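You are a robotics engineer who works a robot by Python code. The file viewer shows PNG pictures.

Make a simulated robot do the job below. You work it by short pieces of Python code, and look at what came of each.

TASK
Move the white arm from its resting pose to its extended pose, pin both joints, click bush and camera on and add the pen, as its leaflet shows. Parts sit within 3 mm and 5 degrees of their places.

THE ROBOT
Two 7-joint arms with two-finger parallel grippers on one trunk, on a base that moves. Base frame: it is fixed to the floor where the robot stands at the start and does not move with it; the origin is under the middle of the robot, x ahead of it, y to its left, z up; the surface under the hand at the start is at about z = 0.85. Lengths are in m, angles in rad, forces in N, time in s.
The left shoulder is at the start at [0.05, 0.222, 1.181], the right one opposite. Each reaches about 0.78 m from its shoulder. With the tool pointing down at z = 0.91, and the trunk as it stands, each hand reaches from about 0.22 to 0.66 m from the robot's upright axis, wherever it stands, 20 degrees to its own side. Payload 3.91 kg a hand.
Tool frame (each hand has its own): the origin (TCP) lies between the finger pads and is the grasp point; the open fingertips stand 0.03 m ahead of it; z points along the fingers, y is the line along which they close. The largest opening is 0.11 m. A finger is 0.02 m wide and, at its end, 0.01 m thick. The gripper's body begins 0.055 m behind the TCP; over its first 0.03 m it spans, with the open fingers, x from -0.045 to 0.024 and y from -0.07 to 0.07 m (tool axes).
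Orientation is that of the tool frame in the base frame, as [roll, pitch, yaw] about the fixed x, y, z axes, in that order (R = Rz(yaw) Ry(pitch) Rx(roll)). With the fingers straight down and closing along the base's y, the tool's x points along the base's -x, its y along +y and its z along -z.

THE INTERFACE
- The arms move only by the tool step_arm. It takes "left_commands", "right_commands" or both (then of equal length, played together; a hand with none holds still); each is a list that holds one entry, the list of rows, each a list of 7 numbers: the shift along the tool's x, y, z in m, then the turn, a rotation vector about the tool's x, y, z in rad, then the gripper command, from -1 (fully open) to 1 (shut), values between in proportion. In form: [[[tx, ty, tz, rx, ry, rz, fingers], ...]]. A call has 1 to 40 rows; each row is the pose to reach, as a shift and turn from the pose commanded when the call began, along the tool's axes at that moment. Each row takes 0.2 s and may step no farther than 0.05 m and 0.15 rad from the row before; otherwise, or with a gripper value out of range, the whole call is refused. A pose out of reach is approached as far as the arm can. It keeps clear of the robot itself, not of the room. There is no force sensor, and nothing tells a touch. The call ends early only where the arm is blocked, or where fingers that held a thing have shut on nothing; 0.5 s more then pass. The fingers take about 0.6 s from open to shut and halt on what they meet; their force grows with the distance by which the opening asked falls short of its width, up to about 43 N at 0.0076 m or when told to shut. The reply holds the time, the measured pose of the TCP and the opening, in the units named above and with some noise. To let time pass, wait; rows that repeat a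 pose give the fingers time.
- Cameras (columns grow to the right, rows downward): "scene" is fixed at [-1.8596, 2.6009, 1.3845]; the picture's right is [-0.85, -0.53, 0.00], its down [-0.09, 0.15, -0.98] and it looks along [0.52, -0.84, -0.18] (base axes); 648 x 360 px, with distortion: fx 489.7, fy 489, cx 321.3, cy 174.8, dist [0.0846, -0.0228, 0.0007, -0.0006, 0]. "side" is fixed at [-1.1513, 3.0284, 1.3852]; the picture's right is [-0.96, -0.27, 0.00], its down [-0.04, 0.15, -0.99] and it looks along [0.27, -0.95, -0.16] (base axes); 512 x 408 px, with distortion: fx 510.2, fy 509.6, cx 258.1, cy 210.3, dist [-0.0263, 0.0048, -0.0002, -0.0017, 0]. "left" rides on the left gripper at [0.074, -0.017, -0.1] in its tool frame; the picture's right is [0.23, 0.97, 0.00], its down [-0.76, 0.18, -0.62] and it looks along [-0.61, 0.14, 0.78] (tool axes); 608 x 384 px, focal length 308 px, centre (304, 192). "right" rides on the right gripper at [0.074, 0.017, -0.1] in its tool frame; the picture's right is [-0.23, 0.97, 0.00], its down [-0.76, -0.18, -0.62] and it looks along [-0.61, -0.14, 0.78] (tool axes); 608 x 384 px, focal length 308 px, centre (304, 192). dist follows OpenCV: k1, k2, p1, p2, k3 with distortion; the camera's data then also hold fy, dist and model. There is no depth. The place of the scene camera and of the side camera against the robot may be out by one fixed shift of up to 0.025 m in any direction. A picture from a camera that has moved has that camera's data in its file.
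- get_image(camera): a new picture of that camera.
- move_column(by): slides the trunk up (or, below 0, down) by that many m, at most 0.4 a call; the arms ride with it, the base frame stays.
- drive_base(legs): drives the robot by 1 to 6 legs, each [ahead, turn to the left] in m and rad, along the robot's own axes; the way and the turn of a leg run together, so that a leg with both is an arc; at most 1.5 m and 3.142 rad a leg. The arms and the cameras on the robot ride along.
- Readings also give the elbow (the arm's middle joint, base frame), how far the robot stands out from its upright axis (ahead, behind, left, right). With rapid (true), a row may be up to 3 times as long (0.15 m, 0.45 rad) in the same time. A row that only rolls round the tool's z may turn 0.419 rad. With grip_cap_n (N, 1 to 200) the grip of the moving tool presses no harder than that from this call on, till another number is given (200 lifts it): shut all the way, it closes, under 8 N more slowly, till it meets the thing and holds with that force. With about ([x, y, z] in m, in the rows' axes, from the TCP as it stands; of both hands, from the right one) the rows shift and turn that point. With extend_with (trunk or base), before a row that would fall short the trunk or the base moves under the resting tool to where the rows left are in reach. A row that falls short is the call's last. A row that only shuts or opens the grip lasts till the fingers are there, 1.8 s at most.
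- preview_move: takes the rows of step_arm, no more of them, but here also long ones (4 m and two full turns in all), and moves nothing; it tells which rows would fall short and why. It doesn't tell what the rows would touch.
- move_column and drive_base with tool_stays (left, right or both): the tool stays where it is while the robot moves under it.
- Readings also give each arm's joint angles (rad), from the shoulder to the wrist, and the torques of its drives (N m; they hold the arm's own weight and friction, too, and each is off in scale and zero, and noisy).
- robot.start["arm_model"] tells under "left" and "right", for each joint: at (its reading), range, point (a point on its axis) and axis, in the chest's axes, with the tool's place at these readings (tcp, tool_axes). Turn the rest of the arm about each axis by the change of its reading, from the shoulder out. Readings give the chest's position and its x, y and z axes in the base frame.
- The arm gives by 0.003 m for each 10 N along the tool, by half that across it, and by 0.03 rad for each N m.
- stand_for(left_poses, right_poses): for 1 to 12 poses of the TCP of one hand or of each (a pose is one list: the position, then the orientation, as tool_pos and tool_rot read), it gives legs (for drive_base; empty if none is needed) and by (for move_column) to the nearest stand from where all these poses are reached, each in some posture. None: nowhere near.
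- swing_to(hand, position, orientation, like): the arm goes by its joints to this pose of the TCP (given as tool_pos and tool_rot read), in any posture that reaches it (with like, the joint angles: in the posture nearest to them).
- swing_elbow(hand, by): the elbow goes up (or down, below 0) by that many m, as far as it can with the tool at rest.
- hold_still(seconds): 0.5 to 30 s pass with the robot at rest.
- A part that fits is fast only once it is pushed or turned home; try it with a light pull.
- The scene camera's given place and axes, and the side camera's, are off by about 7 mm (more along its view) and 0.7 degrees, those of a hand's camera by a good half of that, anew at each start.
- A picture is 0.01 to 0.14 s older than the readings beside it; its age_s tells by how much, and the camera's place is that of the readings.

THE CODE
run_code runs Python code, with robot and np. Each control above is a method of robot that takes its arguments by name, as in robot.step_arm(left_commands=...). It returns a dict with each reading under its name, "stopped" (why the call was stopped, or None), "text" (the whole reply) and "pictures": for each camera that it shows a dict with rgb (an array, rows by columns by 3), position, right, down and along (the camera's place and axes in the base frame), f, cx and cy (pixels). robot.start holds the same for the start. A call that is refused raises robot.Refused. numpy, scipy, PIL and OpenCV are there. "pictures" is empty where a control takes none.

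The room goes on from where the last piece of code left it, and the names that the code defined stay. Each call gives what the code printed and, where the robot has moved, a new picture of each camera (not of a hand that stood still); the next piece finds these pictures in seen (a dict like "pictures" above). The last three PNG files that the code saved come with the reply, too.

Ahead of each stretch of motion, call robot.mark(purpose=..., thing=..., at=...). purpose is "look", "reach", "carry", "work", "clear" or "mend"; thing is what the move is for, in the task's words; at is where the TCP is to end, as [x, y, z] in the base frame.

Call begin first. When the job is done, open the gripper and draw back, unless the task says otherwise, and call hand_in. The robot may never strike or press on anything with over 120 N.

Request:
begin()

```text
The code runs in /workdir/runs/start0.
clock: 0.0
left_tool_pos: [0.3591, 0.4191, 1.1833]
left_tool_rot: [-3.14, 0.0, -3.141]
left_width: 0.11
left_joint angles: [-0.054, 2.124, 0.241, 1.712, 2.143, -1.646, 0.248]
left_joint torques: [5.86, 10.0, 4.54, -3.16, 0.06, 0.08, -0.03]
left_elbow: [0.0763, 0.4745, 1.3391]
right_tool_pos: [0.3965, 0.0668, 1.1193]
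right_tool_rot: [-3.141, -0.002, 3.141]
right_width: 0.1099
right_joint angles: [1.726, 0.009, -1.328, 1.419, -1.449, 1.833, -1.696]
right_joint torques: [12.61, 0.65, 5.45, -1.08, -0.08, -0.12, -0.1]
right_elbow: [0.3422, -0.2046, 1.2337]
trunk travel left (down, up): [-0.423, 0.059]
robot x, y, heading: [0.0009, -0.0006, -0.0]
stands out: [0.443, 0.293, 0.541, 0.293]
chest position: [-0.0009, 0.0008, 1.1808]
chest axes: [[1.0, 0.0, 0.0], [0.0, 1.0, 0.0], [0.0, 0.0, 1.0]]
at 0 s; pictures: scene, right, left, side
```

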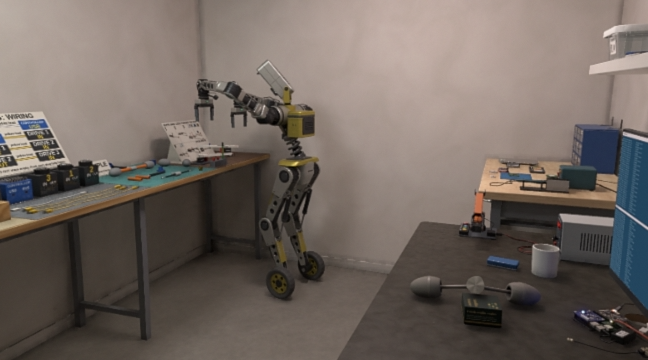

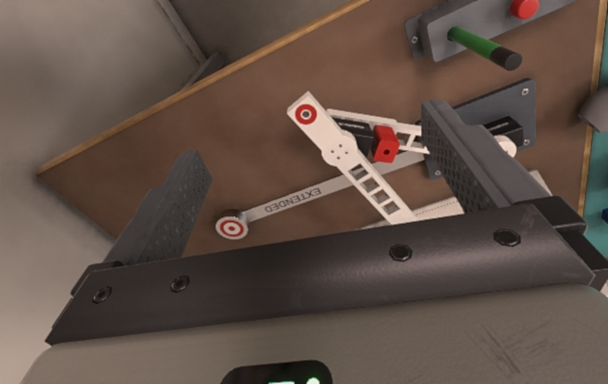

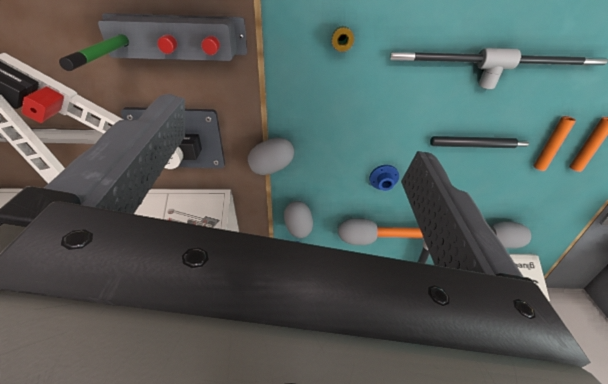

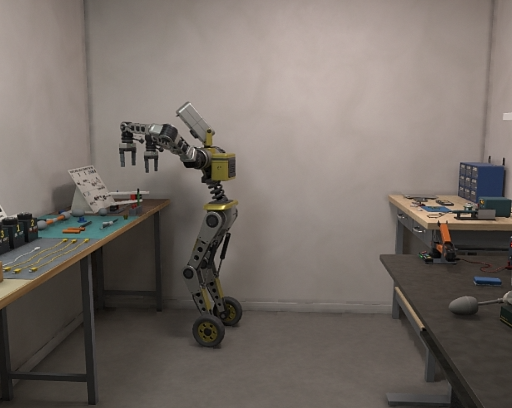

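```python
from PIL import Image
import cv2, json
S=robot.start
print(S.keys())
print(S['text'])
print(S['arm_model'])
for k,p in S['pictures'].items():
    print(k,{a:b for a,b in p.items() if a!='rgb'})
def up(img,box,s,name):
    im=Image.fromarray(img)
    if box: im=im.crop(box)
    im.resize((int(im.width*s),int(im.height*s)),Image.LANCZOS).save(name)
P=S['pictures']
up(P['scene']['rgb'],(140,100,280,190),8,'a.png')
up(P['side']['rgb'],(50,150,190,240),8,'b.png')
up(P['right']['rgb'],None,2.5,'c.png')
```

```text
dict_keys(['stopped', 'text', 'clock', 'left_tool_pos', 'left_tool_rot', 'left_width', 'left_joint angles', 'left_joint torques', 'left_elbow', 'right_tool_pos', 'right_tool_rot', 'right_width', 'right_joint angles', 'right_joint torques', 'right_elbow', 'trunk travel left (down, up)', 'robot x, y, heading', 'stands out', 'chest position', 'chest axes', 'pictures', 'arm_model'])
clock: 0.0
left_tool_pos: [0.3591, 0.4191, 1.1833]
left_tool_rot: [-3.14, 0.0, -3.141]
left_width: 0.11
left_joint angles: [-0.054, 2.124, 0.241, 1.712, 2.143, -1.646, 0.248]
left_joint torques: [5.86, 10.0, 4.54, -3.16, 0.06, 0.08, -0.03]
left_elbow: [0.0763, 0.4745, 1.3391]
right_tool_pos: [0.3965, 0.0668, 1.1193]
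right_tool_rot: [-3.141, -0.002, 3.141]
right_width: 0.1099
right_joint angles: [1.726, 0.009, -1.328, 1.419, -1.449, 1.833, -1.696]
right_joint torques: [12.61, 0.65, 5.45, -1.08, -0.08, -0.12, -0.1]
right_elbow: [0.3422, -0.2046, 1.2337]
trunk travel left (down, up): [-0.423, 0.059]
robot x, y, heading: [0.0009, -0.0006, -0.0]
stands out: [0.443, 0.293, 0.541, 0.293]
chest position: [-0.0009, 0.0008, 1.1808]
chest axes: [[1.0, 0.0, 0.0], [0.0, 1.0, 0.0], [0.0, 0.0, 1.0]]
{'left': {'at': [-0.05445, 2.12337, 0.24138, 1.71269, 2.14309, -1.64515, 0.24819], 'range': [[-1.15192, 2.96706], [-0.40143, 2.56563], [-2.56563, 2.56563], [0.03491, 2.51327], [-2.86234, 2.86234], [-2.00713, 2.00713], [-3.00197, 3.00197]], 'point': [[0.05, 0.1578, 0.0], [0.05, 0.2222, 0.0], [0.0525, 0.2982, 0.0468], [0.0781, 0.4731, 0.159], [0.1705, 0.467, 0.1766], [0.3599, 0.4191, 0.1913], [0.3599, 0.4191, 0.1363]], 'axis': [[0.0, -1.0, 0.0], [0.9985, 0.0, -0.0544], [-0.0285, -0.8512, -0.524], [0.1937, 0.5096, -0.8383], [-0.9668, 0.2445, -0.0747], [-0.2452, -0.9695, 0.0], [-0.0004, 0.0001, 1.0]], 'slides': [False, False, False, False, False, False, False], 'tcp': [0.36, 0.4191, 0.0013], 'tool_axes': [[-1.0, -0.0005, -0.0004], [-0.0005, 1.0, -0.0001], [0.0004, -0.0001, -1.0]]}, 'right': {'at': [1.72683, 0.00873, -1.32854, 1.41878, -1.44915, 1.83277, -1.69559], 'range': [[-1.15192, 2.96706], [-0.40143, 2.56563], [-2.56563, 2.56563], [0.03491, 2.51327], [-2.86234, 2.86234], [-2.00713, 2.00713], [-3.00197, 3.00197]], 'point': [[0.05, -0.1578, 0.0], [0.05, -0.2222, 0.0], [0.1382, -0.223, 0.0139], [0.3434, -0.2054, 0.051], [0.3742, -0.1202, 0.0773], [0.3978, 0.0674, 0.128], [0.3979, 0.0674, 0.073]], 'axis': [[0.0, -1.0, 0.0], [0.1555, 0.0, -0.9878], [0.9878, -0.0088, 0.1555], [-0.153, -0.2399, 0.9587], [0.121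, 0.9582, 0.2591], [-0.9921, 0.1253, -0.0004], [0.0004, 0.0001, -1.0]], 'slides': [False, False, False, False, False, False, False], 'tcp': [0.3979, 0.0674, -0.062], 'tool_axes': [[-1.0, 0.0008, -0.0004], [0.0008, 1.0, 0.0001], [0.0004, 0.0001, -1.0]]}}
scene {'position': array([-1.8596,  2.6009,  1.3845]), 'right': array([-0.8494, -0.5278,  0.    ]), 'down': array([-0.0937,  0.1507, -0.9841]), 'along': array([ 0.5194, -0.8359, -0.1775]), 'f': 489.7, 'cx': 321.3, 'cy': 174.8, 'fy': 489.0, 'dist': array([ 0.0846, -0.0228,  0.0007, -0.0006,  0.    ]), 'model': 'radial', 'age_s': 0.089}
right {'position': array([0.3242, 0.0855, 1.2187]), 'right': array([0.2275, 0.9738, 0.0014]), 'down': array([ 0.7611, -0.1787,  0.6235]), 'along': array([ 0.6074, -0.1408, -0.7818]), 'f': 307.7, 'cx': 304.0, 'cy': 192.0, 'age_s': 0.057}
left {'position': array([0.2846, 0.4019, 1.2825]), 'right': array([-2.282e-01,  9.736e-01,  3.000e-04]), 'down': array([0.762 , 0.1785, 0.6225]), 'along': array([ 0.606 ,  0.1422, -0.7826]), 'f': 307.7, 'cx': 304.0, 'cy': 192.0, 'age_s': 0.032}
side {'position': array([-1.1513,  3.0284,  1.3852]), 'right': array([-0.9627, -0.2705,  0.    ]), 'down': array([-0.0426,  0.1518, -0.9875]), 'along': array([ 0.2671, -0.9507, -0.1577]), 'f': 510.2, 'cx': 258.1, 'cy': 210.3, 'fy': 509.6, 'dist': array([-0.0263,  0.0048, -0.0002, -0.0017,  0.    ]), 'model': 'radial', 'age_s': 0.106}
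at 0 s; pictures: a.png, b.png, c.png
```

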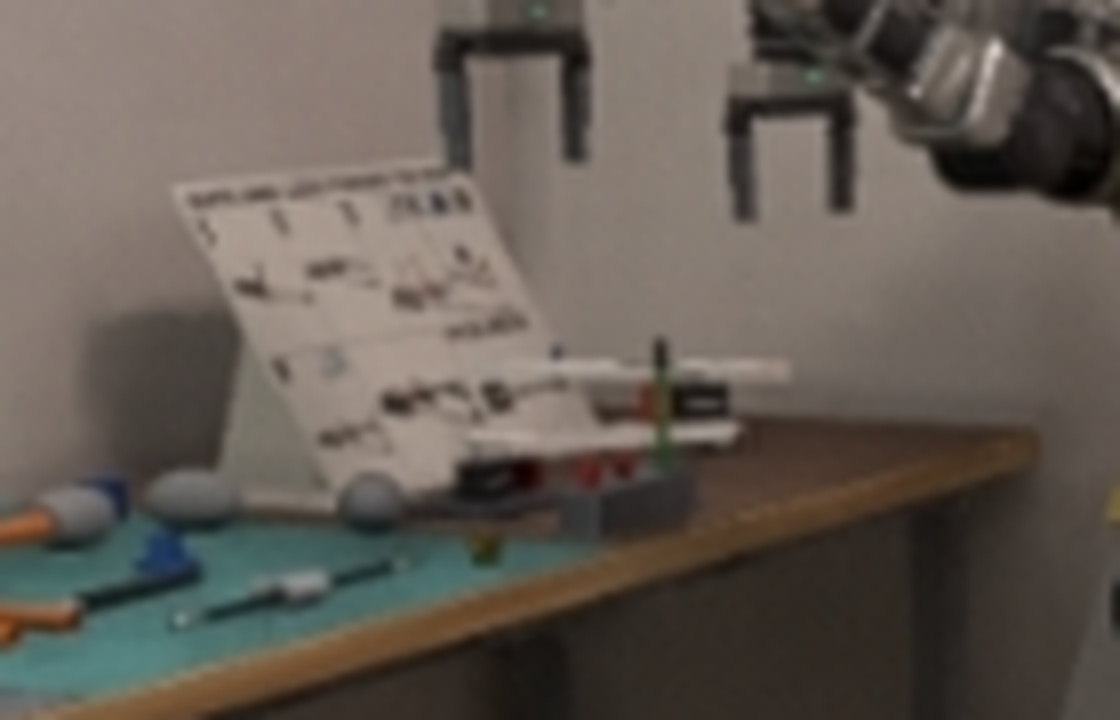

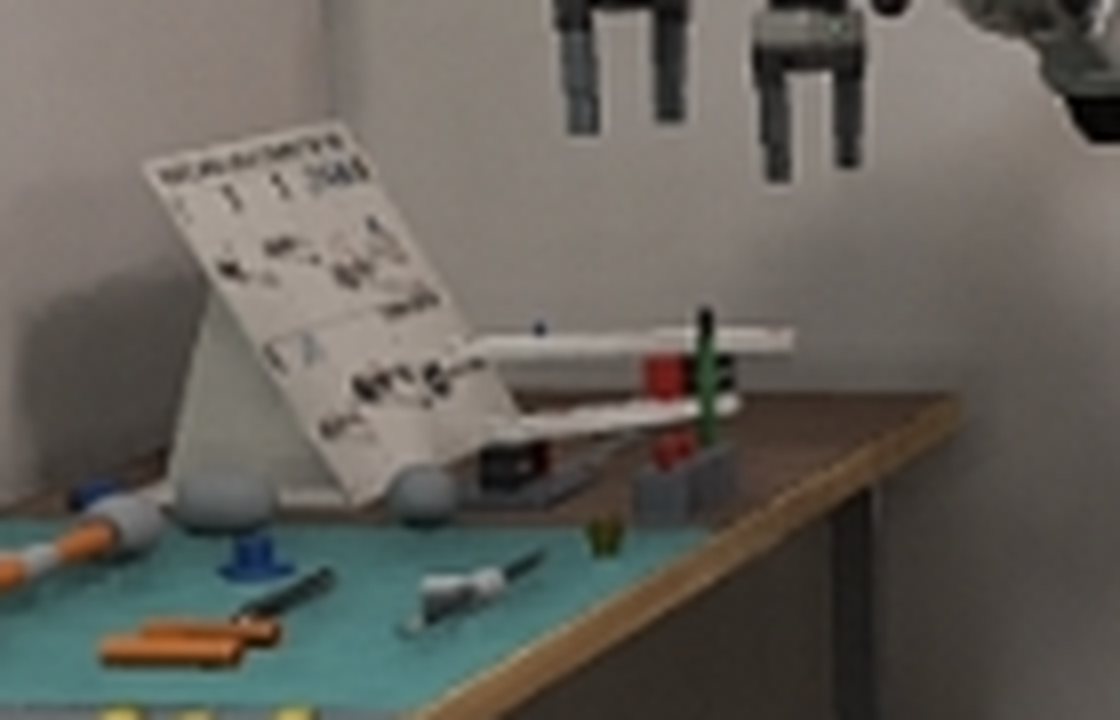

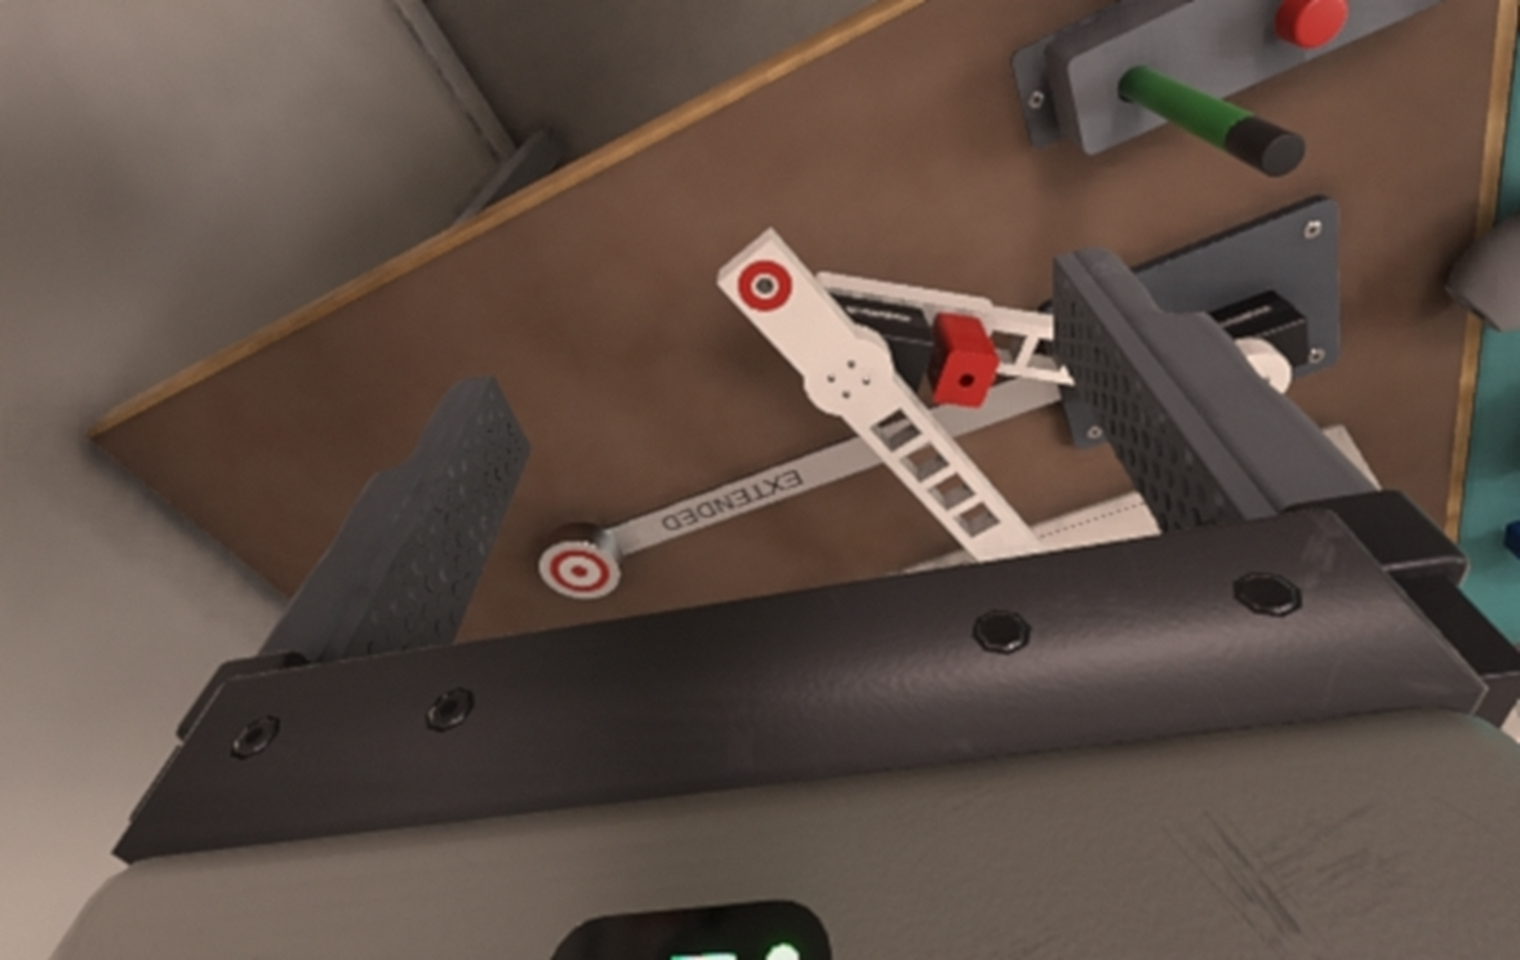

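```python
from scipy.spatial.transform import Rotation as Rot, Slerp
np.set_printoptions(precision=4,suppress=True,linewidth=150)
def camK(p):
    return np.array([[p['f'],0,p['cx']],[0,p.get('fy',p['f']),p['cy']],[0,0,1.]])
def camR(p): return np.array([p['right'],p['down'],p['along']]).T
def ray(p,uv):
    if 'dist' in p:
        n=cv2.undistortPoints(np.array([[uv]],float),camK(p),np.array(p['dist']))[0,0]
    else: n=[(uv[0]-p['cx'])/p['f'],(uv[1]-p['cy'])/p['f']]
    d=camR(p)@np.array([n[0],n[1],1.]); return np.array(p['position']),d/np.linalg.norm(d)
def onz(p,uv,z):
    o,d=ray(p,uv); return o+d*(z-o[2])/d[2]
def proj(p,X):
    X=np.atleast_2d(np.array(X,float)); c=(X-p['position'])@camR(p)
    u,_=cv2.projectPoints(c,np.zeros(3),np.zeros(3),camK(p),np.array(p.get('dist',np.zeros(5)),float))
    return u[:,0].squeeze()
def tri(obs):
    A=np.zeros((3,3));b=np.zeros(3)
    for p,uv in obs:
        o,d=ray(p,uv);M=np.eye(3)-np.outer(d,d);A+=M;b+=M@o
    X=np.linalg.solve(A,b)
    return X,[np.round(proj(p,X)-uv,1) for p,uv in obs]
P0=P
sc=lambda u,v:(140+u/8-.5,100+v/8-.5); sd=lambda u,v:(50+u/8-.5,150+v/8-.5)
print('leaf TL',tri([(P['scene'],sc(172,187)),(P['side'],sd(142,163))]))
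print('leaf TR',tri([(P['scene'],sc(462,157)),(P['side'],sd(342,120))]))
print('leaf BL',tri([(P['scene'],sc(340,510)),(P['side'],sd(355,505)),(P['left'],(231,189))]))
print('pen top',tri([(P['right'],(512,61)),(P['left'],(68,63))]))
print('pen bot',tri([(P['right'],(453,34)),(P['left'],(123,41))]))
print('pin1',tri([(P['right'],(525,7)),(P['left'],(166,45))]))
print('red hole',tri([(P['right'],(386.5,152)),(P['left'],(33,109))]))
print('screw',tri([(P['right'],(525,91)),(P['left'],(208.5,118.5))]))
print('screw2',tri([(P['right'],(526,141.5)),(P['left'],(215.5,162))]))
print('target', onz(P['right'],(231,228),0.88))
print('tip', onz(P['right'],(305.5,114),0.96))
up(np.rot90(P['left']['rgb'],2),None,2.5,'c.png')
```

```text
leaf TL (array([0.8287, 0.3265, 1.1371]), [array([-0. ,  0.1]), array([ 0., -0.])])
leaf TR (array([ 0.9427, -0.1125,  1.137 ]), [array([-0. , -0.2]), array([0. , 0.3])])
leaf BL (array([0.6246, 0.3562, 0.8808]), [array([-0.9,  0.2]), array([1.7, 0.4]), array([-0.2,  3.5])])
pen top (array([0.4156, 0.2129, 0.993 ]), [array([-0.2, -4.1]), array([-0. ,  3.1])])
pen bot (array([0.4205, 0.2128, 0.8858]), [array([-0.2, -2.6]), array([0. , 2.1])])
pin1 (array([0.4081, 0.2679, 0.9015]), [array([-0. , -2.5]), array([-0.1,  1.8])])
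red hole (array([0.5006, 0.1306, 0.9463]), [array([-0.4, -2.8]), array([-0.4,  2.4])])
screw (array([0.5116, 0.3097, 0.8597]), [array([-0.1, -1.8]), array([-0.2,  1.4])])
screw2 (array([0.5843, 0.3242, 0.8614]), [array([-0.1, -0.9]), array([-0.2,  0.7])])
target [ 0.631  -0.1021  0.88  ]
tip [0.4386 0.0605 0.96  ]
at 0 s; pictures: c.png
```

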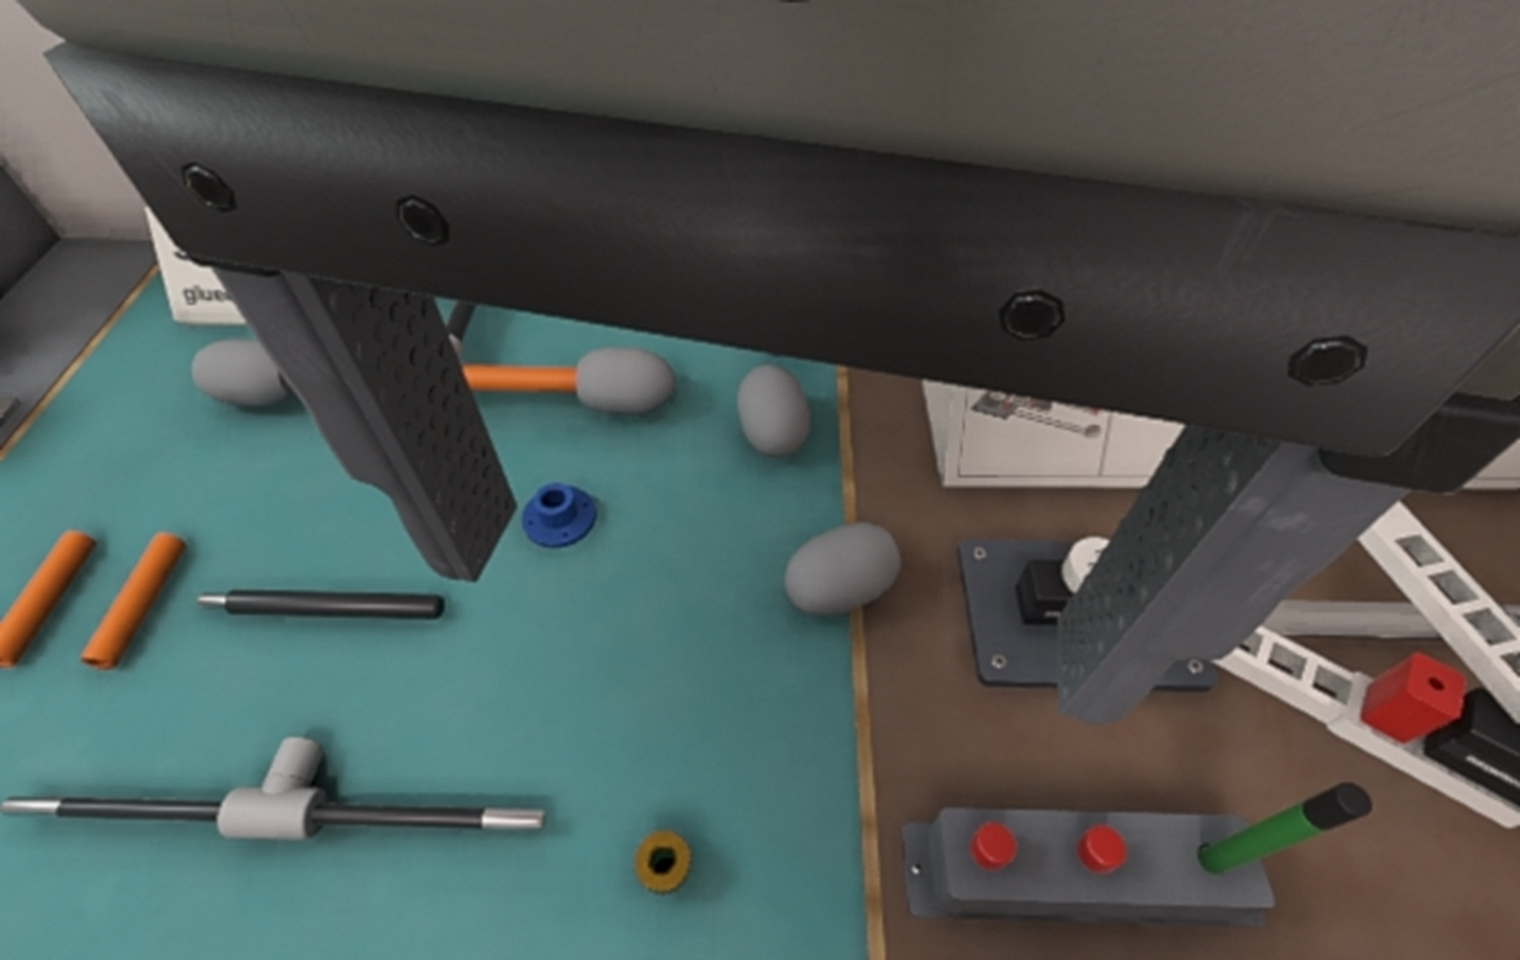

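```python
def Rof(rpy): return Rot.from_euler('xyz',rpy).as_matrix()
def rpy(R): return Rot.from_matrix(R).as_euler('xyz')
RD=np.diag([-1.,1,-1])
def Rz(a): return Rot.from_euler('z',a,degrees=True).as_matrix()
def Ry(a): return Rot.from_euler('y',a,degrees=True).as_matrix()
def Rx(a): return Rot.from_euler('x',a,degrees=True).as_matrix()
def Rt(yaw,tilt=0,side=0): return Rz(yaw)@Ry(-tilt)@Rx(side)@RD   # tilt>0: fingers point ahead
def readings(n=8,cam='side'):
    rs=[robot.get_image(camera=cam) for _ in range(n)]
    out={}
    for h in('left','right'):
        out[h]=(np.mean([r[h+'_tool_pos'] for r in rs],0),Rot.from_euler('xyz',[r[h+'_tool_rot'] for r in rs]).mean().as_matrix(),np.mean([r[h+'_width'] for r in rs]))
    return out,rs
r=robot.get_image(camera='right'); print(r['text'])
o,rs=readings(10,'right')
for h in o: print(h,o[h][0],rpy(o[h][1]),np.std([r[h+'_tool_pos'] for r in rs],0))
for r in rs[:5]:
    p=r['pictures']['right'];R=Rof(r['right_tool_rot'])
    print(p['position'],R.T@(p['position']-r['right_tool_pos']),(R.T@camR(p)).T.ravel())
```

```text
taken
Traceback (most recent call last):
  File "code3", line 16, in <module>
    o,rs=readings(10,'right')
         ~~~~~~~~^^^^^^^^^^^^
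  File "code3", line 13, in readings
    out[h]=(np.mean([r[h+'_tool_pos'] for r in rs],0),Rot.from_euler('xyz',[r[h+'_tool_rot'] for r in rs]).mean().as_matrix(),np.mean([r[h+'_width'] for r in rs]))
                     ~^^^^^^^^^^^^^^^
KeyError: 'left_tool_pos'
at 0 s; pictures: none, as the robot has not moved
```

```python
print(r.keys())
for i in range(5):
    r=robot.get_image(camera='right');p=r['pictures']['right']
    print({a:b for a,b in p.items() if a!='rgb'}, np.abs(p['rgb'].astype(float)-P['right']['rgb']).mean())
print([a for a in dir(robot) if not a.startswith('_')])
r=robot.preview_move(right_commands=[[[0,0,0,0,0,0,-1]]]);print(r)
```

```text
dict_keys(['stopped', 'text', 'taken', 'pictures'])
{'position': array([0.3242, 0.0855, 1.2187]), 'right': array([0.2275, 0.9738, 0.0014]), 'down': array([ 0.7611, -0.1787,  0.6235]), 'along': array([ 0.6074, -0.1408, -0.7818]), 'f': 307.7, 'cx': 304.0, 'cy': 192.0, 'age_s': 0.057} 2.9328313459429824
{'position': array([0.3242, 0.0855, 1.2187]), 'right': array([0.2275, 0.9738, 0.0014]), 'down': array([ 0.7611, -0.1787,  0.6235]), 'along': array([ 0.6074, -0.1408, -0.7818]), 'f': 307.7, 'cx': 304.0, 'cy': 192.0, 'age_s': 0.057} 7.612603081597222
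{'position': array([0.3242, 0.0855, 1.2187]), 'right': array([0.2275, 0.9738, 0.0014]), 'down': array([ 0.7611, -0.1787,  0.6235]), 'along': array([ 0.6074, -0.1408, -0.7818]), 'f': 307.7, 'cx': 304.0, 'cy': 192.0, 'age_s': 0.057} 1.0377261513157894
{'position': array([0.3242, 0.0855, 1.2187]), 'right': array([0.2275, 0.9738, 0.0014]), 'down': array([ 0.7611, -0.1787,  0.6235]), 'along': array([ 0.6074, -0.1408, -0.7818]), 'f': 307.7, 'cx': 304.0, 'cy': 192.0, 'age_s': 0.057} 1.6612855788559941
{'position': array([0.3242, 0.0855, 1.2187]), 'right': array([0.2275, 0.9738, 0.0014]), 'down': array([ 0.7611, -0.1787,  0.6235]), 'along': array([ 0.6074, -0.1408, -0.7818]), 'f': 307.7, 'cx': 304.0, 'cy': 192.0, 'age_s': 0.057} 1.0115445677997077
['Refused', 'start']
{'stopped': None, 'text': 'every row is in reach', 'every row is in reach': '', 'pictures': {}}
at 0 s; pictures: scene, side
```

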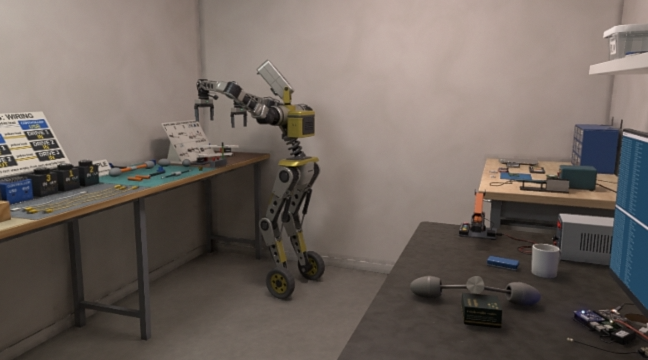

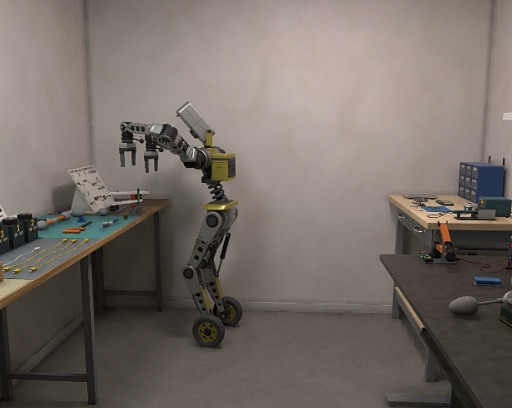

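```python
CMD={'left':[np.array([0.3595,0.4191,1.1828]),RD.copy(),-1.],'right':[np.array([0.3972,0.0671,1.119]),RD.copy(),-1.]}
LAST=S
CT={}
for h,sg in(('left',-1),('right',1)):
    CT[h]=(np.array([0.074,0.017*sg,-0.1]),RD.T@camR(P0[h]))
def vcam(h,pos,R):
    c=R@CT[h][1]
    return dict(position=np.array(pos)+R@CT[h][0],right=c[:,0],down=c[:,1],along=c[:,2],f=307.7,cx=304.,cy=192.)
def g_of(w): return float(np.clip(1-2*w/0.11,-1,1))
def seg(a,b,v=0.035,w=0.11,n=None,ease=True):
    d=np.linalg.norm(b[0]-a[0]);rv=Rot.from_matrix(a[1].T@b[1]).as_rotvec();an=np.linalg.norm(rv)
    if n is None: n=max(1,int(np.ceil(max(d/v,an/w)*(1.25 if ease else 1))))
    out=[]
    for i in range(1,n+1):
        t=i/n;s=(0.5*t+0.5*(3*t*t-2*t**3)) if ease else t
        out.append([a[0]+(b[0]-a[0])*s,a[1]@Rot.from_rotvec(rv*s).as_matrix(),a[2]+(b[2]-a[2])*t])
    return out
def path(h,wps,start=None):
    a=start or CMD[h];out=[]
    for w in wps:
        w=dict(w);b=[np.array(w.pop('p',a[0]),float),w.pop('R',a[1]),w.pop('g',a[2])]
        out+=seg(a,b,**w);a=b
    return out
def rows(h,pl):
    p0,R0,_=CMD[h]
    return [[[float(x) for x in [*(R0.T@(p-p0)),*Rot.from_matrix(R0.T@R).as_rotvec(),g]] for p,R,g in pl]]
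def report(r,hs=('left','right')):
    for h in hs:
        R=Rof(r[h+'_tool_rot'])
        print(h,'pos',r[h+'_tool_pos'],'err mm',np.round((r[h+'_tool_pos']-CMD[h][0])*1e3,1),'rot err deg',np.round(np.degrees(Rot.from_matrix(R@CMD[h][1].T).as_rotvec()),2),'w',r[h+'_width'])
        print('   q',r[h+'_joint angles'],'tq',r[h+'_joint torques'],'elbow',r[h+'_elbow'])
    print('  stopped:',r['stopped'],'t',r['clock'],'chest',r['chest position'])
def pad(pls):
    n=max(len(v) for v in pls.values())
    return {h:v+[v[-1]]*(n-len(v)) for h,v in pls.items()}
def play(pls,quiet=False,**kw):
    global LAST
    pls=pad(pls);n=len(list(pls.values())[0])
    for i in range(0,n,40):
        r=robot.step_arm(**{h+'_commands':rows(h,v[i:i+40]) for h,v in pls.items()},**kw)
        for h,v in pls.items(): CMD[h]=list(v[i:i+40][-1])
        LAST=r
        if r['stopped']: print('STOPPED',r['text']);break
    if not quiet: report(r,pls.keys())
    return r
def prev(pls):
    pls=pad(pls);n=len(list(pls.values())[0]);idx=np.unique(np.linspace(0,n-1,min(n,40)).astype(int))
    return robot.preview_move(**{h+'_commands':rows(h,[v[i] for i in idx]) for h,v in pls.items()})['text']
def go(h,*wps,**kw): return play({h:path(h,wps)},**kw)
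def snap(cam,n=6):
    ps=[robot.get_image(camera=cam)['pictures'][cam] for _ in range(n)]
    p=dict(ps[-1]);p['rgb']=np.clip(np.mean([q['rgb'].astype(float) for q in ps],0)+.5,0,255).astype(np.uint8);return p
leaf=np.array([[0.64,0.35,0.86],[0.80,0.38,1.137],[0.89,-0.06,1.137],[0.73,-0.09,0.86]])
for pos,yaw,tilt,side in[([0.44,0.08,1.13],22,38,0),([0.44,0.08,1.13],15,40,0),([0.44,0.08,1.13],24,42,-10),([0.42,0.08,1.13],20,42,-5)]:
    R=Rt(yaw,tilt,side);print(np.round(proj(vcam('right',pos,R),leaf)).tolist(),prev({'right':path('right',[dict(p=pos,R=R)])}))
```

```text
[[432.0, 30.0], [431.0, 235.0], [170.0, 273.0], [115.0, 69.0]] every row is in reach
[[462.0, 0.0], [465.0, 220.0], [205.0, 261.0], [143.0, 68.0]] every row is in reach
[[485.0, 5.0], [452.0, 225.0], [192.0, 233.0], [149.0, 29.0]] every row is in reach
[[462.0, 10.0], [448.0, 220.0], [198.0, 244.0], [147.0, 53.0]] every row is in reach
at 0 s; pictures: scene, side
```

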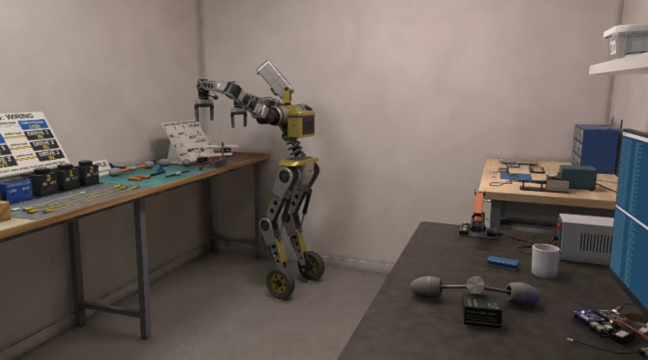

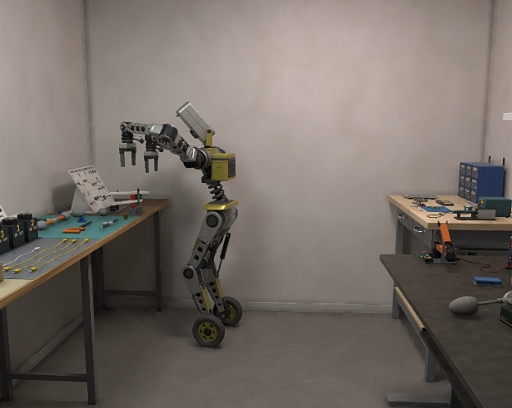

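```python
pos=[0.44,0.09,1.13];R=Rt(24,44,-2)
print(np.round(proj(vcam('right',pos,R),leaf)).tolist())
robot.mark(purpose='look',thing='leaflet',at=pos)
go('right',dict(p=pos,R=R))
L1=snap('right',10)
up(np.rot90(L1['rgb'],2),(140,120,540,384),4,'a.png')
```

```text
[[429.0, 0.0], [418.0, 212.0], [159.0, 247.0], [91.0, 35.0]]
right pos [0.4395, 0.0905, 1.1306] err mm [-0.5  0.5  0.6] rot err deg [ 0.27 -0.07  0.02] w 0.1099
   q [1.836, 0.148, -1.529, 1.848, -2.053, 1.408, -1.778] tq [11.3, 1.28, 5.76, -1.84, -0.83, -0.32, -0.05] elbow [0.3378, -0.2447, 1.2602]
  stopped: None t 2.5 chest [-0.0009, 0.0008, 1.1805]
at 2 s; pictures: scene, right, side, a.png
```

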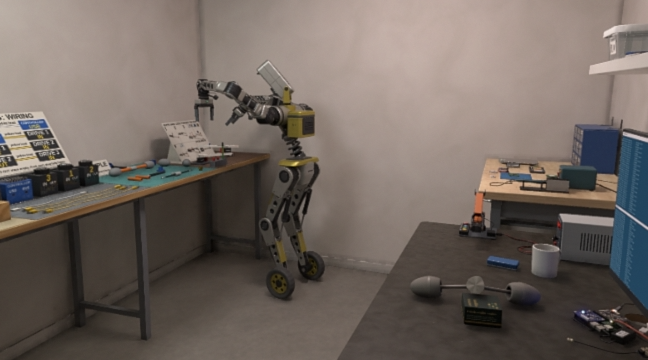

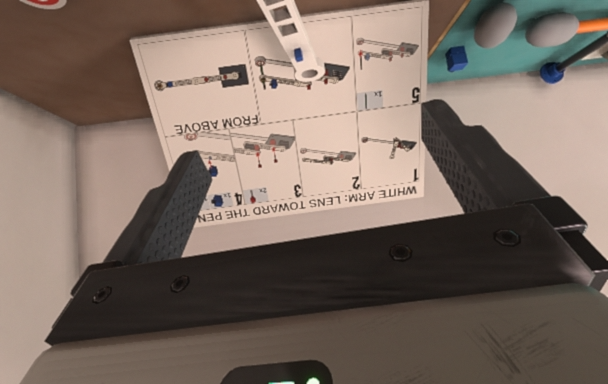

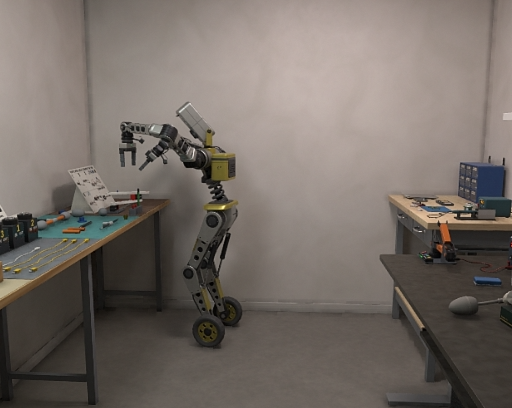

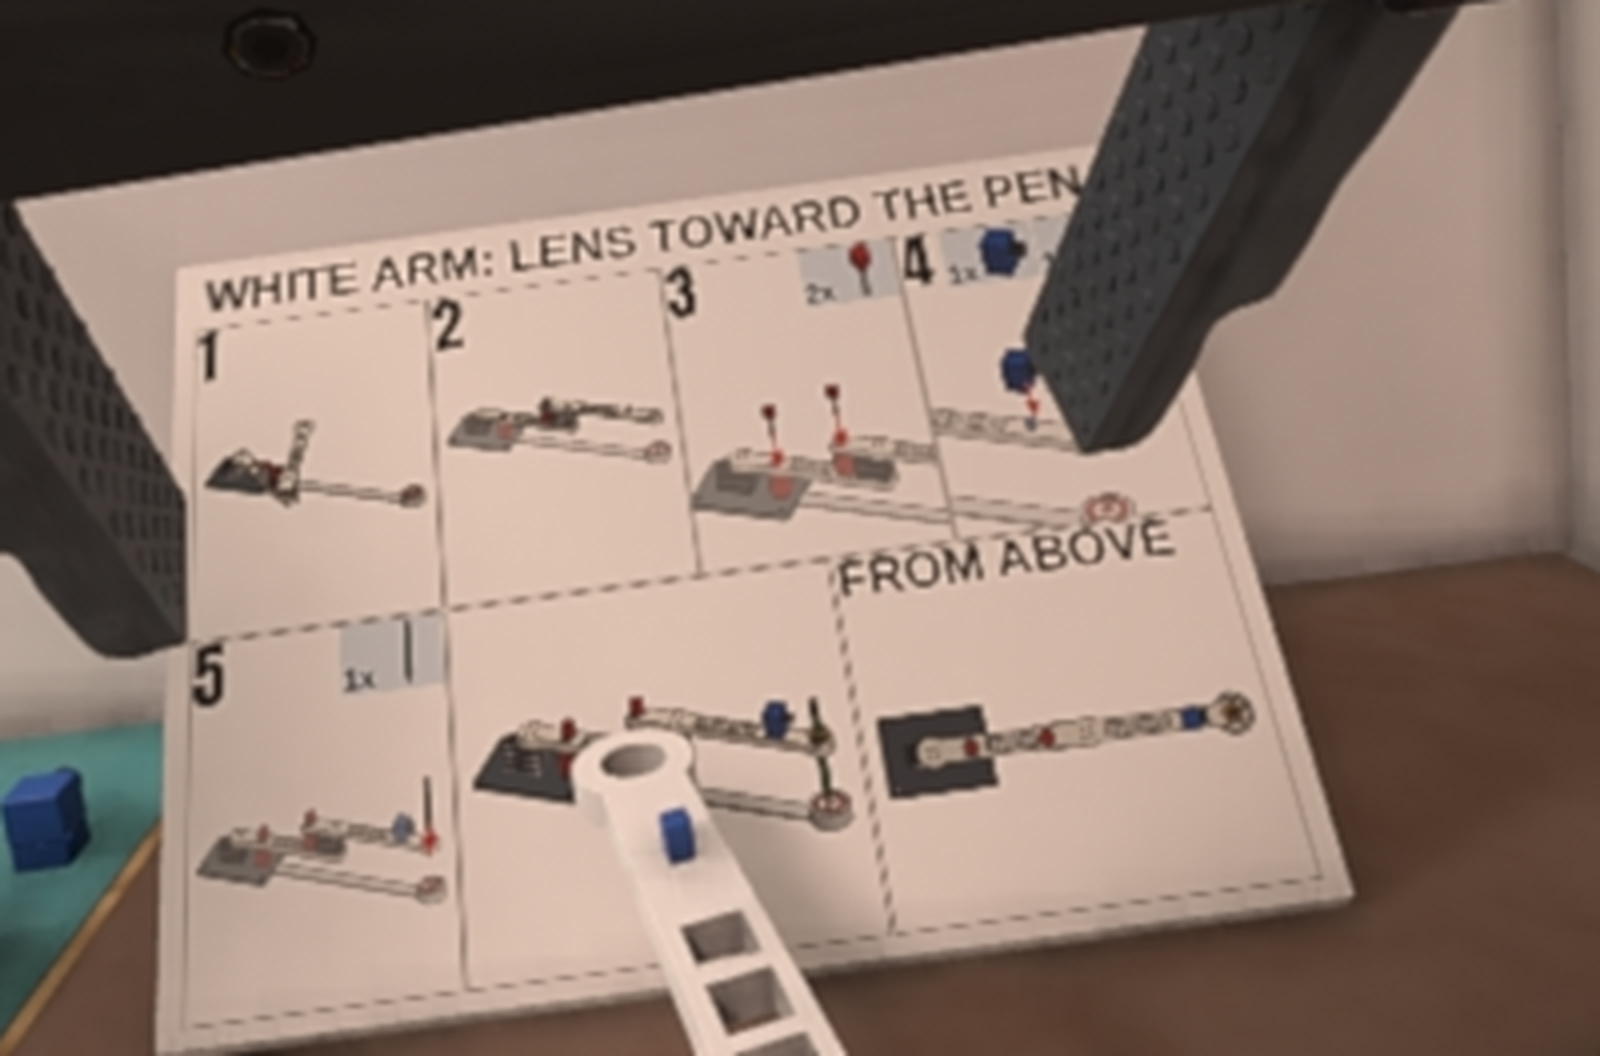

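```python
L1=snap('right',24)
im=np.rot90(L1['rgb'],2)
up(im,(250,270,470,345),7,'a.png')
up(im,(300,165,450,265),10,'b.png')
up(im,(0,270,200,384),7,'c.png')
print(onz(L1,(457,55),0.865))
for uv in [(131,39),(428,1)]: print(onz(L1,uv,0.855))
```

```text
[0.7534 0.4898 0.865 ]
[ 0.7396 -0.0452  0.855 ]
[0.6449 0.3542 0.855 ]
at 2 s; pictures: a.png, b.png, c.png
```

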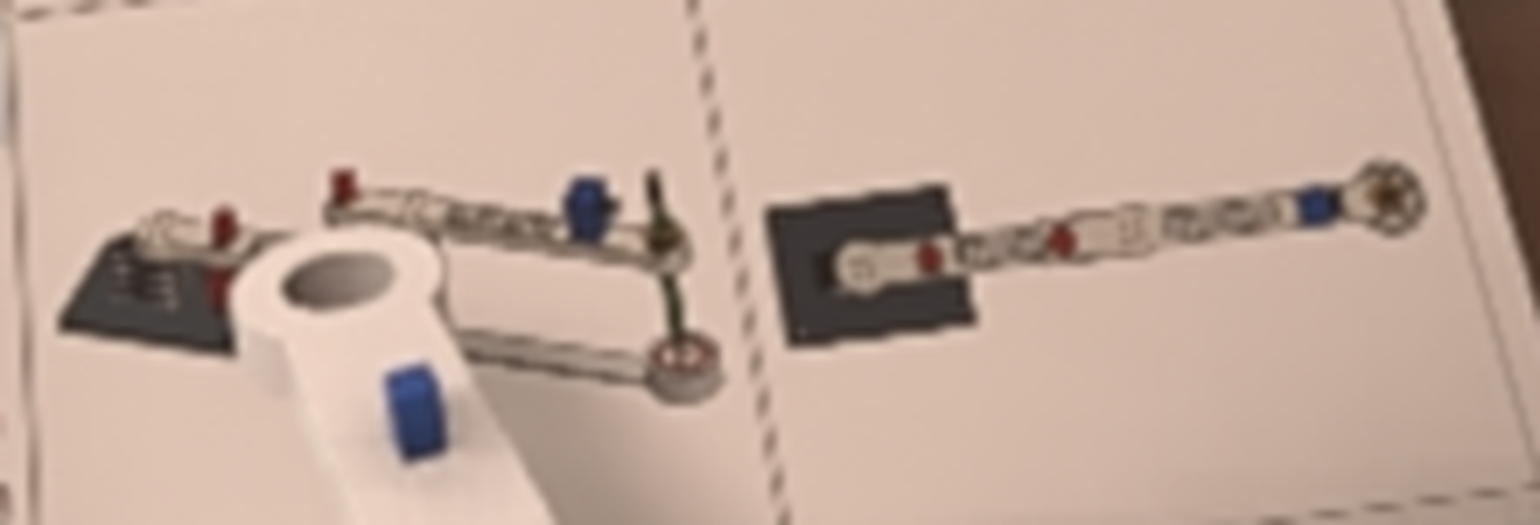

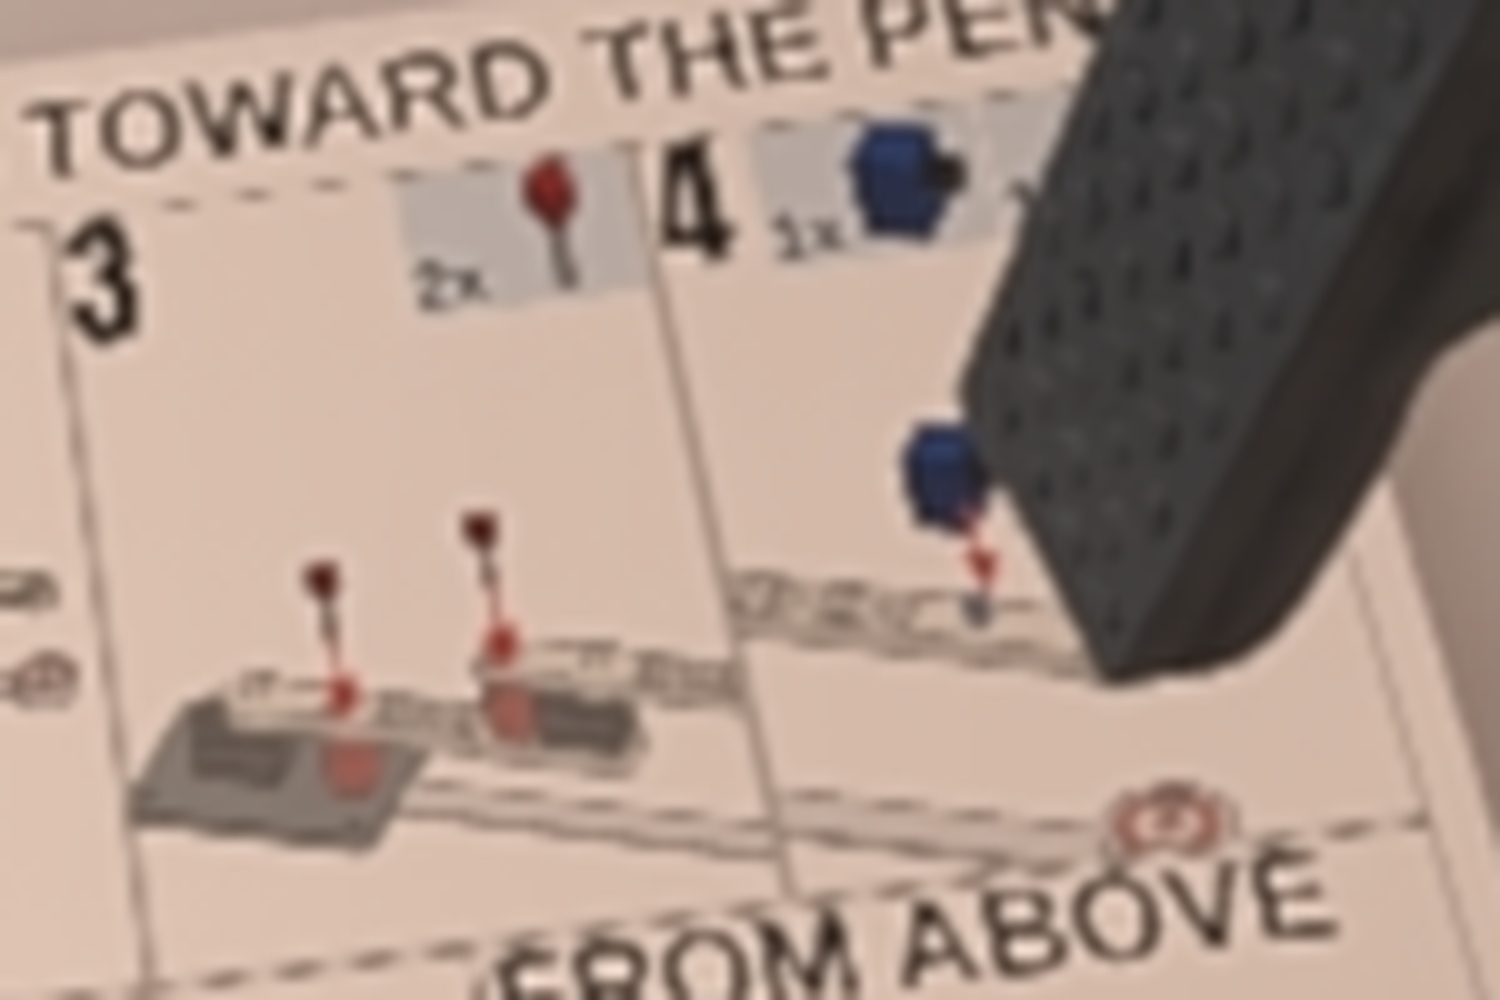

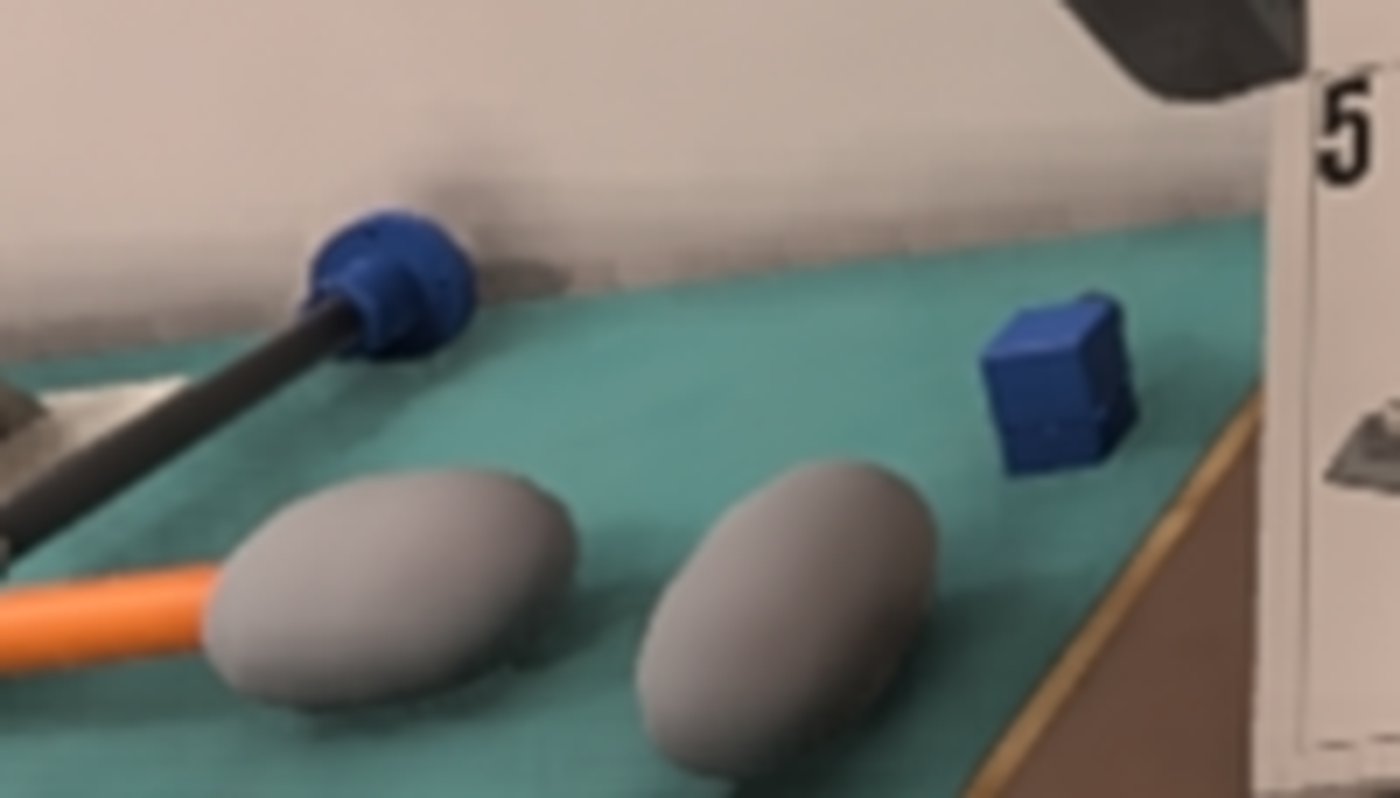

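```python
print('edge',onz(P0['right'],(37,173),0.853),onz(P0['right'],(365,0),0.853))
print('bush',onz(P0['left'],(343,39),0.875),'pin2',onz(P0['left'],(210,46),0.90))
print('elbow',onz(P0['right'],(339.3,151.5),0.96),'tail',onz(P0['right'],(305.5,114),0.96),'tip',onz(L1,(309.5,73),0.96),'sh',onz(P0['right'],(504,150),0.905))
def ps(p,R): return [float(x) for x in [*p,*rpy(R)]]
lp=[ps([0.408,0.268,0.92],Rt(12)),ps([0.40,0.31,0.92],Rt(12)),ps([0.37,0.48,0.885],Rt(0)),ps([0.753,0.49,0.885],Rt(30,20)),ps([0.63,-0.10,1.0],Rt(-60)),ps([0.62,-0.05,1.0],Rt(-77,20)),ps([0.57,0.23,0.94],Rt(0)),ps([0.40,0.31,1.03],Rt(12))]
rp=[ps([0.56,0.12,0.975],Rt(25)),ps([0.61,0.02,0.975],Rt(-77)),ps([0.418,0.213,0.99],Rt(20)),ps([0.63,-0.10,1.12],Rt(0))]
print(robot.stand_for(left_poses=lp,right_poses=rp)['text'])
```

```text
edge [ 0.4858 -0.3484  0.853 ] [0.3797 0.1367 0.853 ]
bush [0.3585 0.4679 0.875 ] pin2 [0.3961 0.3168 0.9   ]
elbow [0.4839 0.0838 0.96  ] tail [0.4386 0.0605 0.96  ] tip [0.6464 0.1689 0.96  ] sh [0.5602 0.2726 0.905 ]
legs: None
by: None
at 2 s; pictures: scene, side
```

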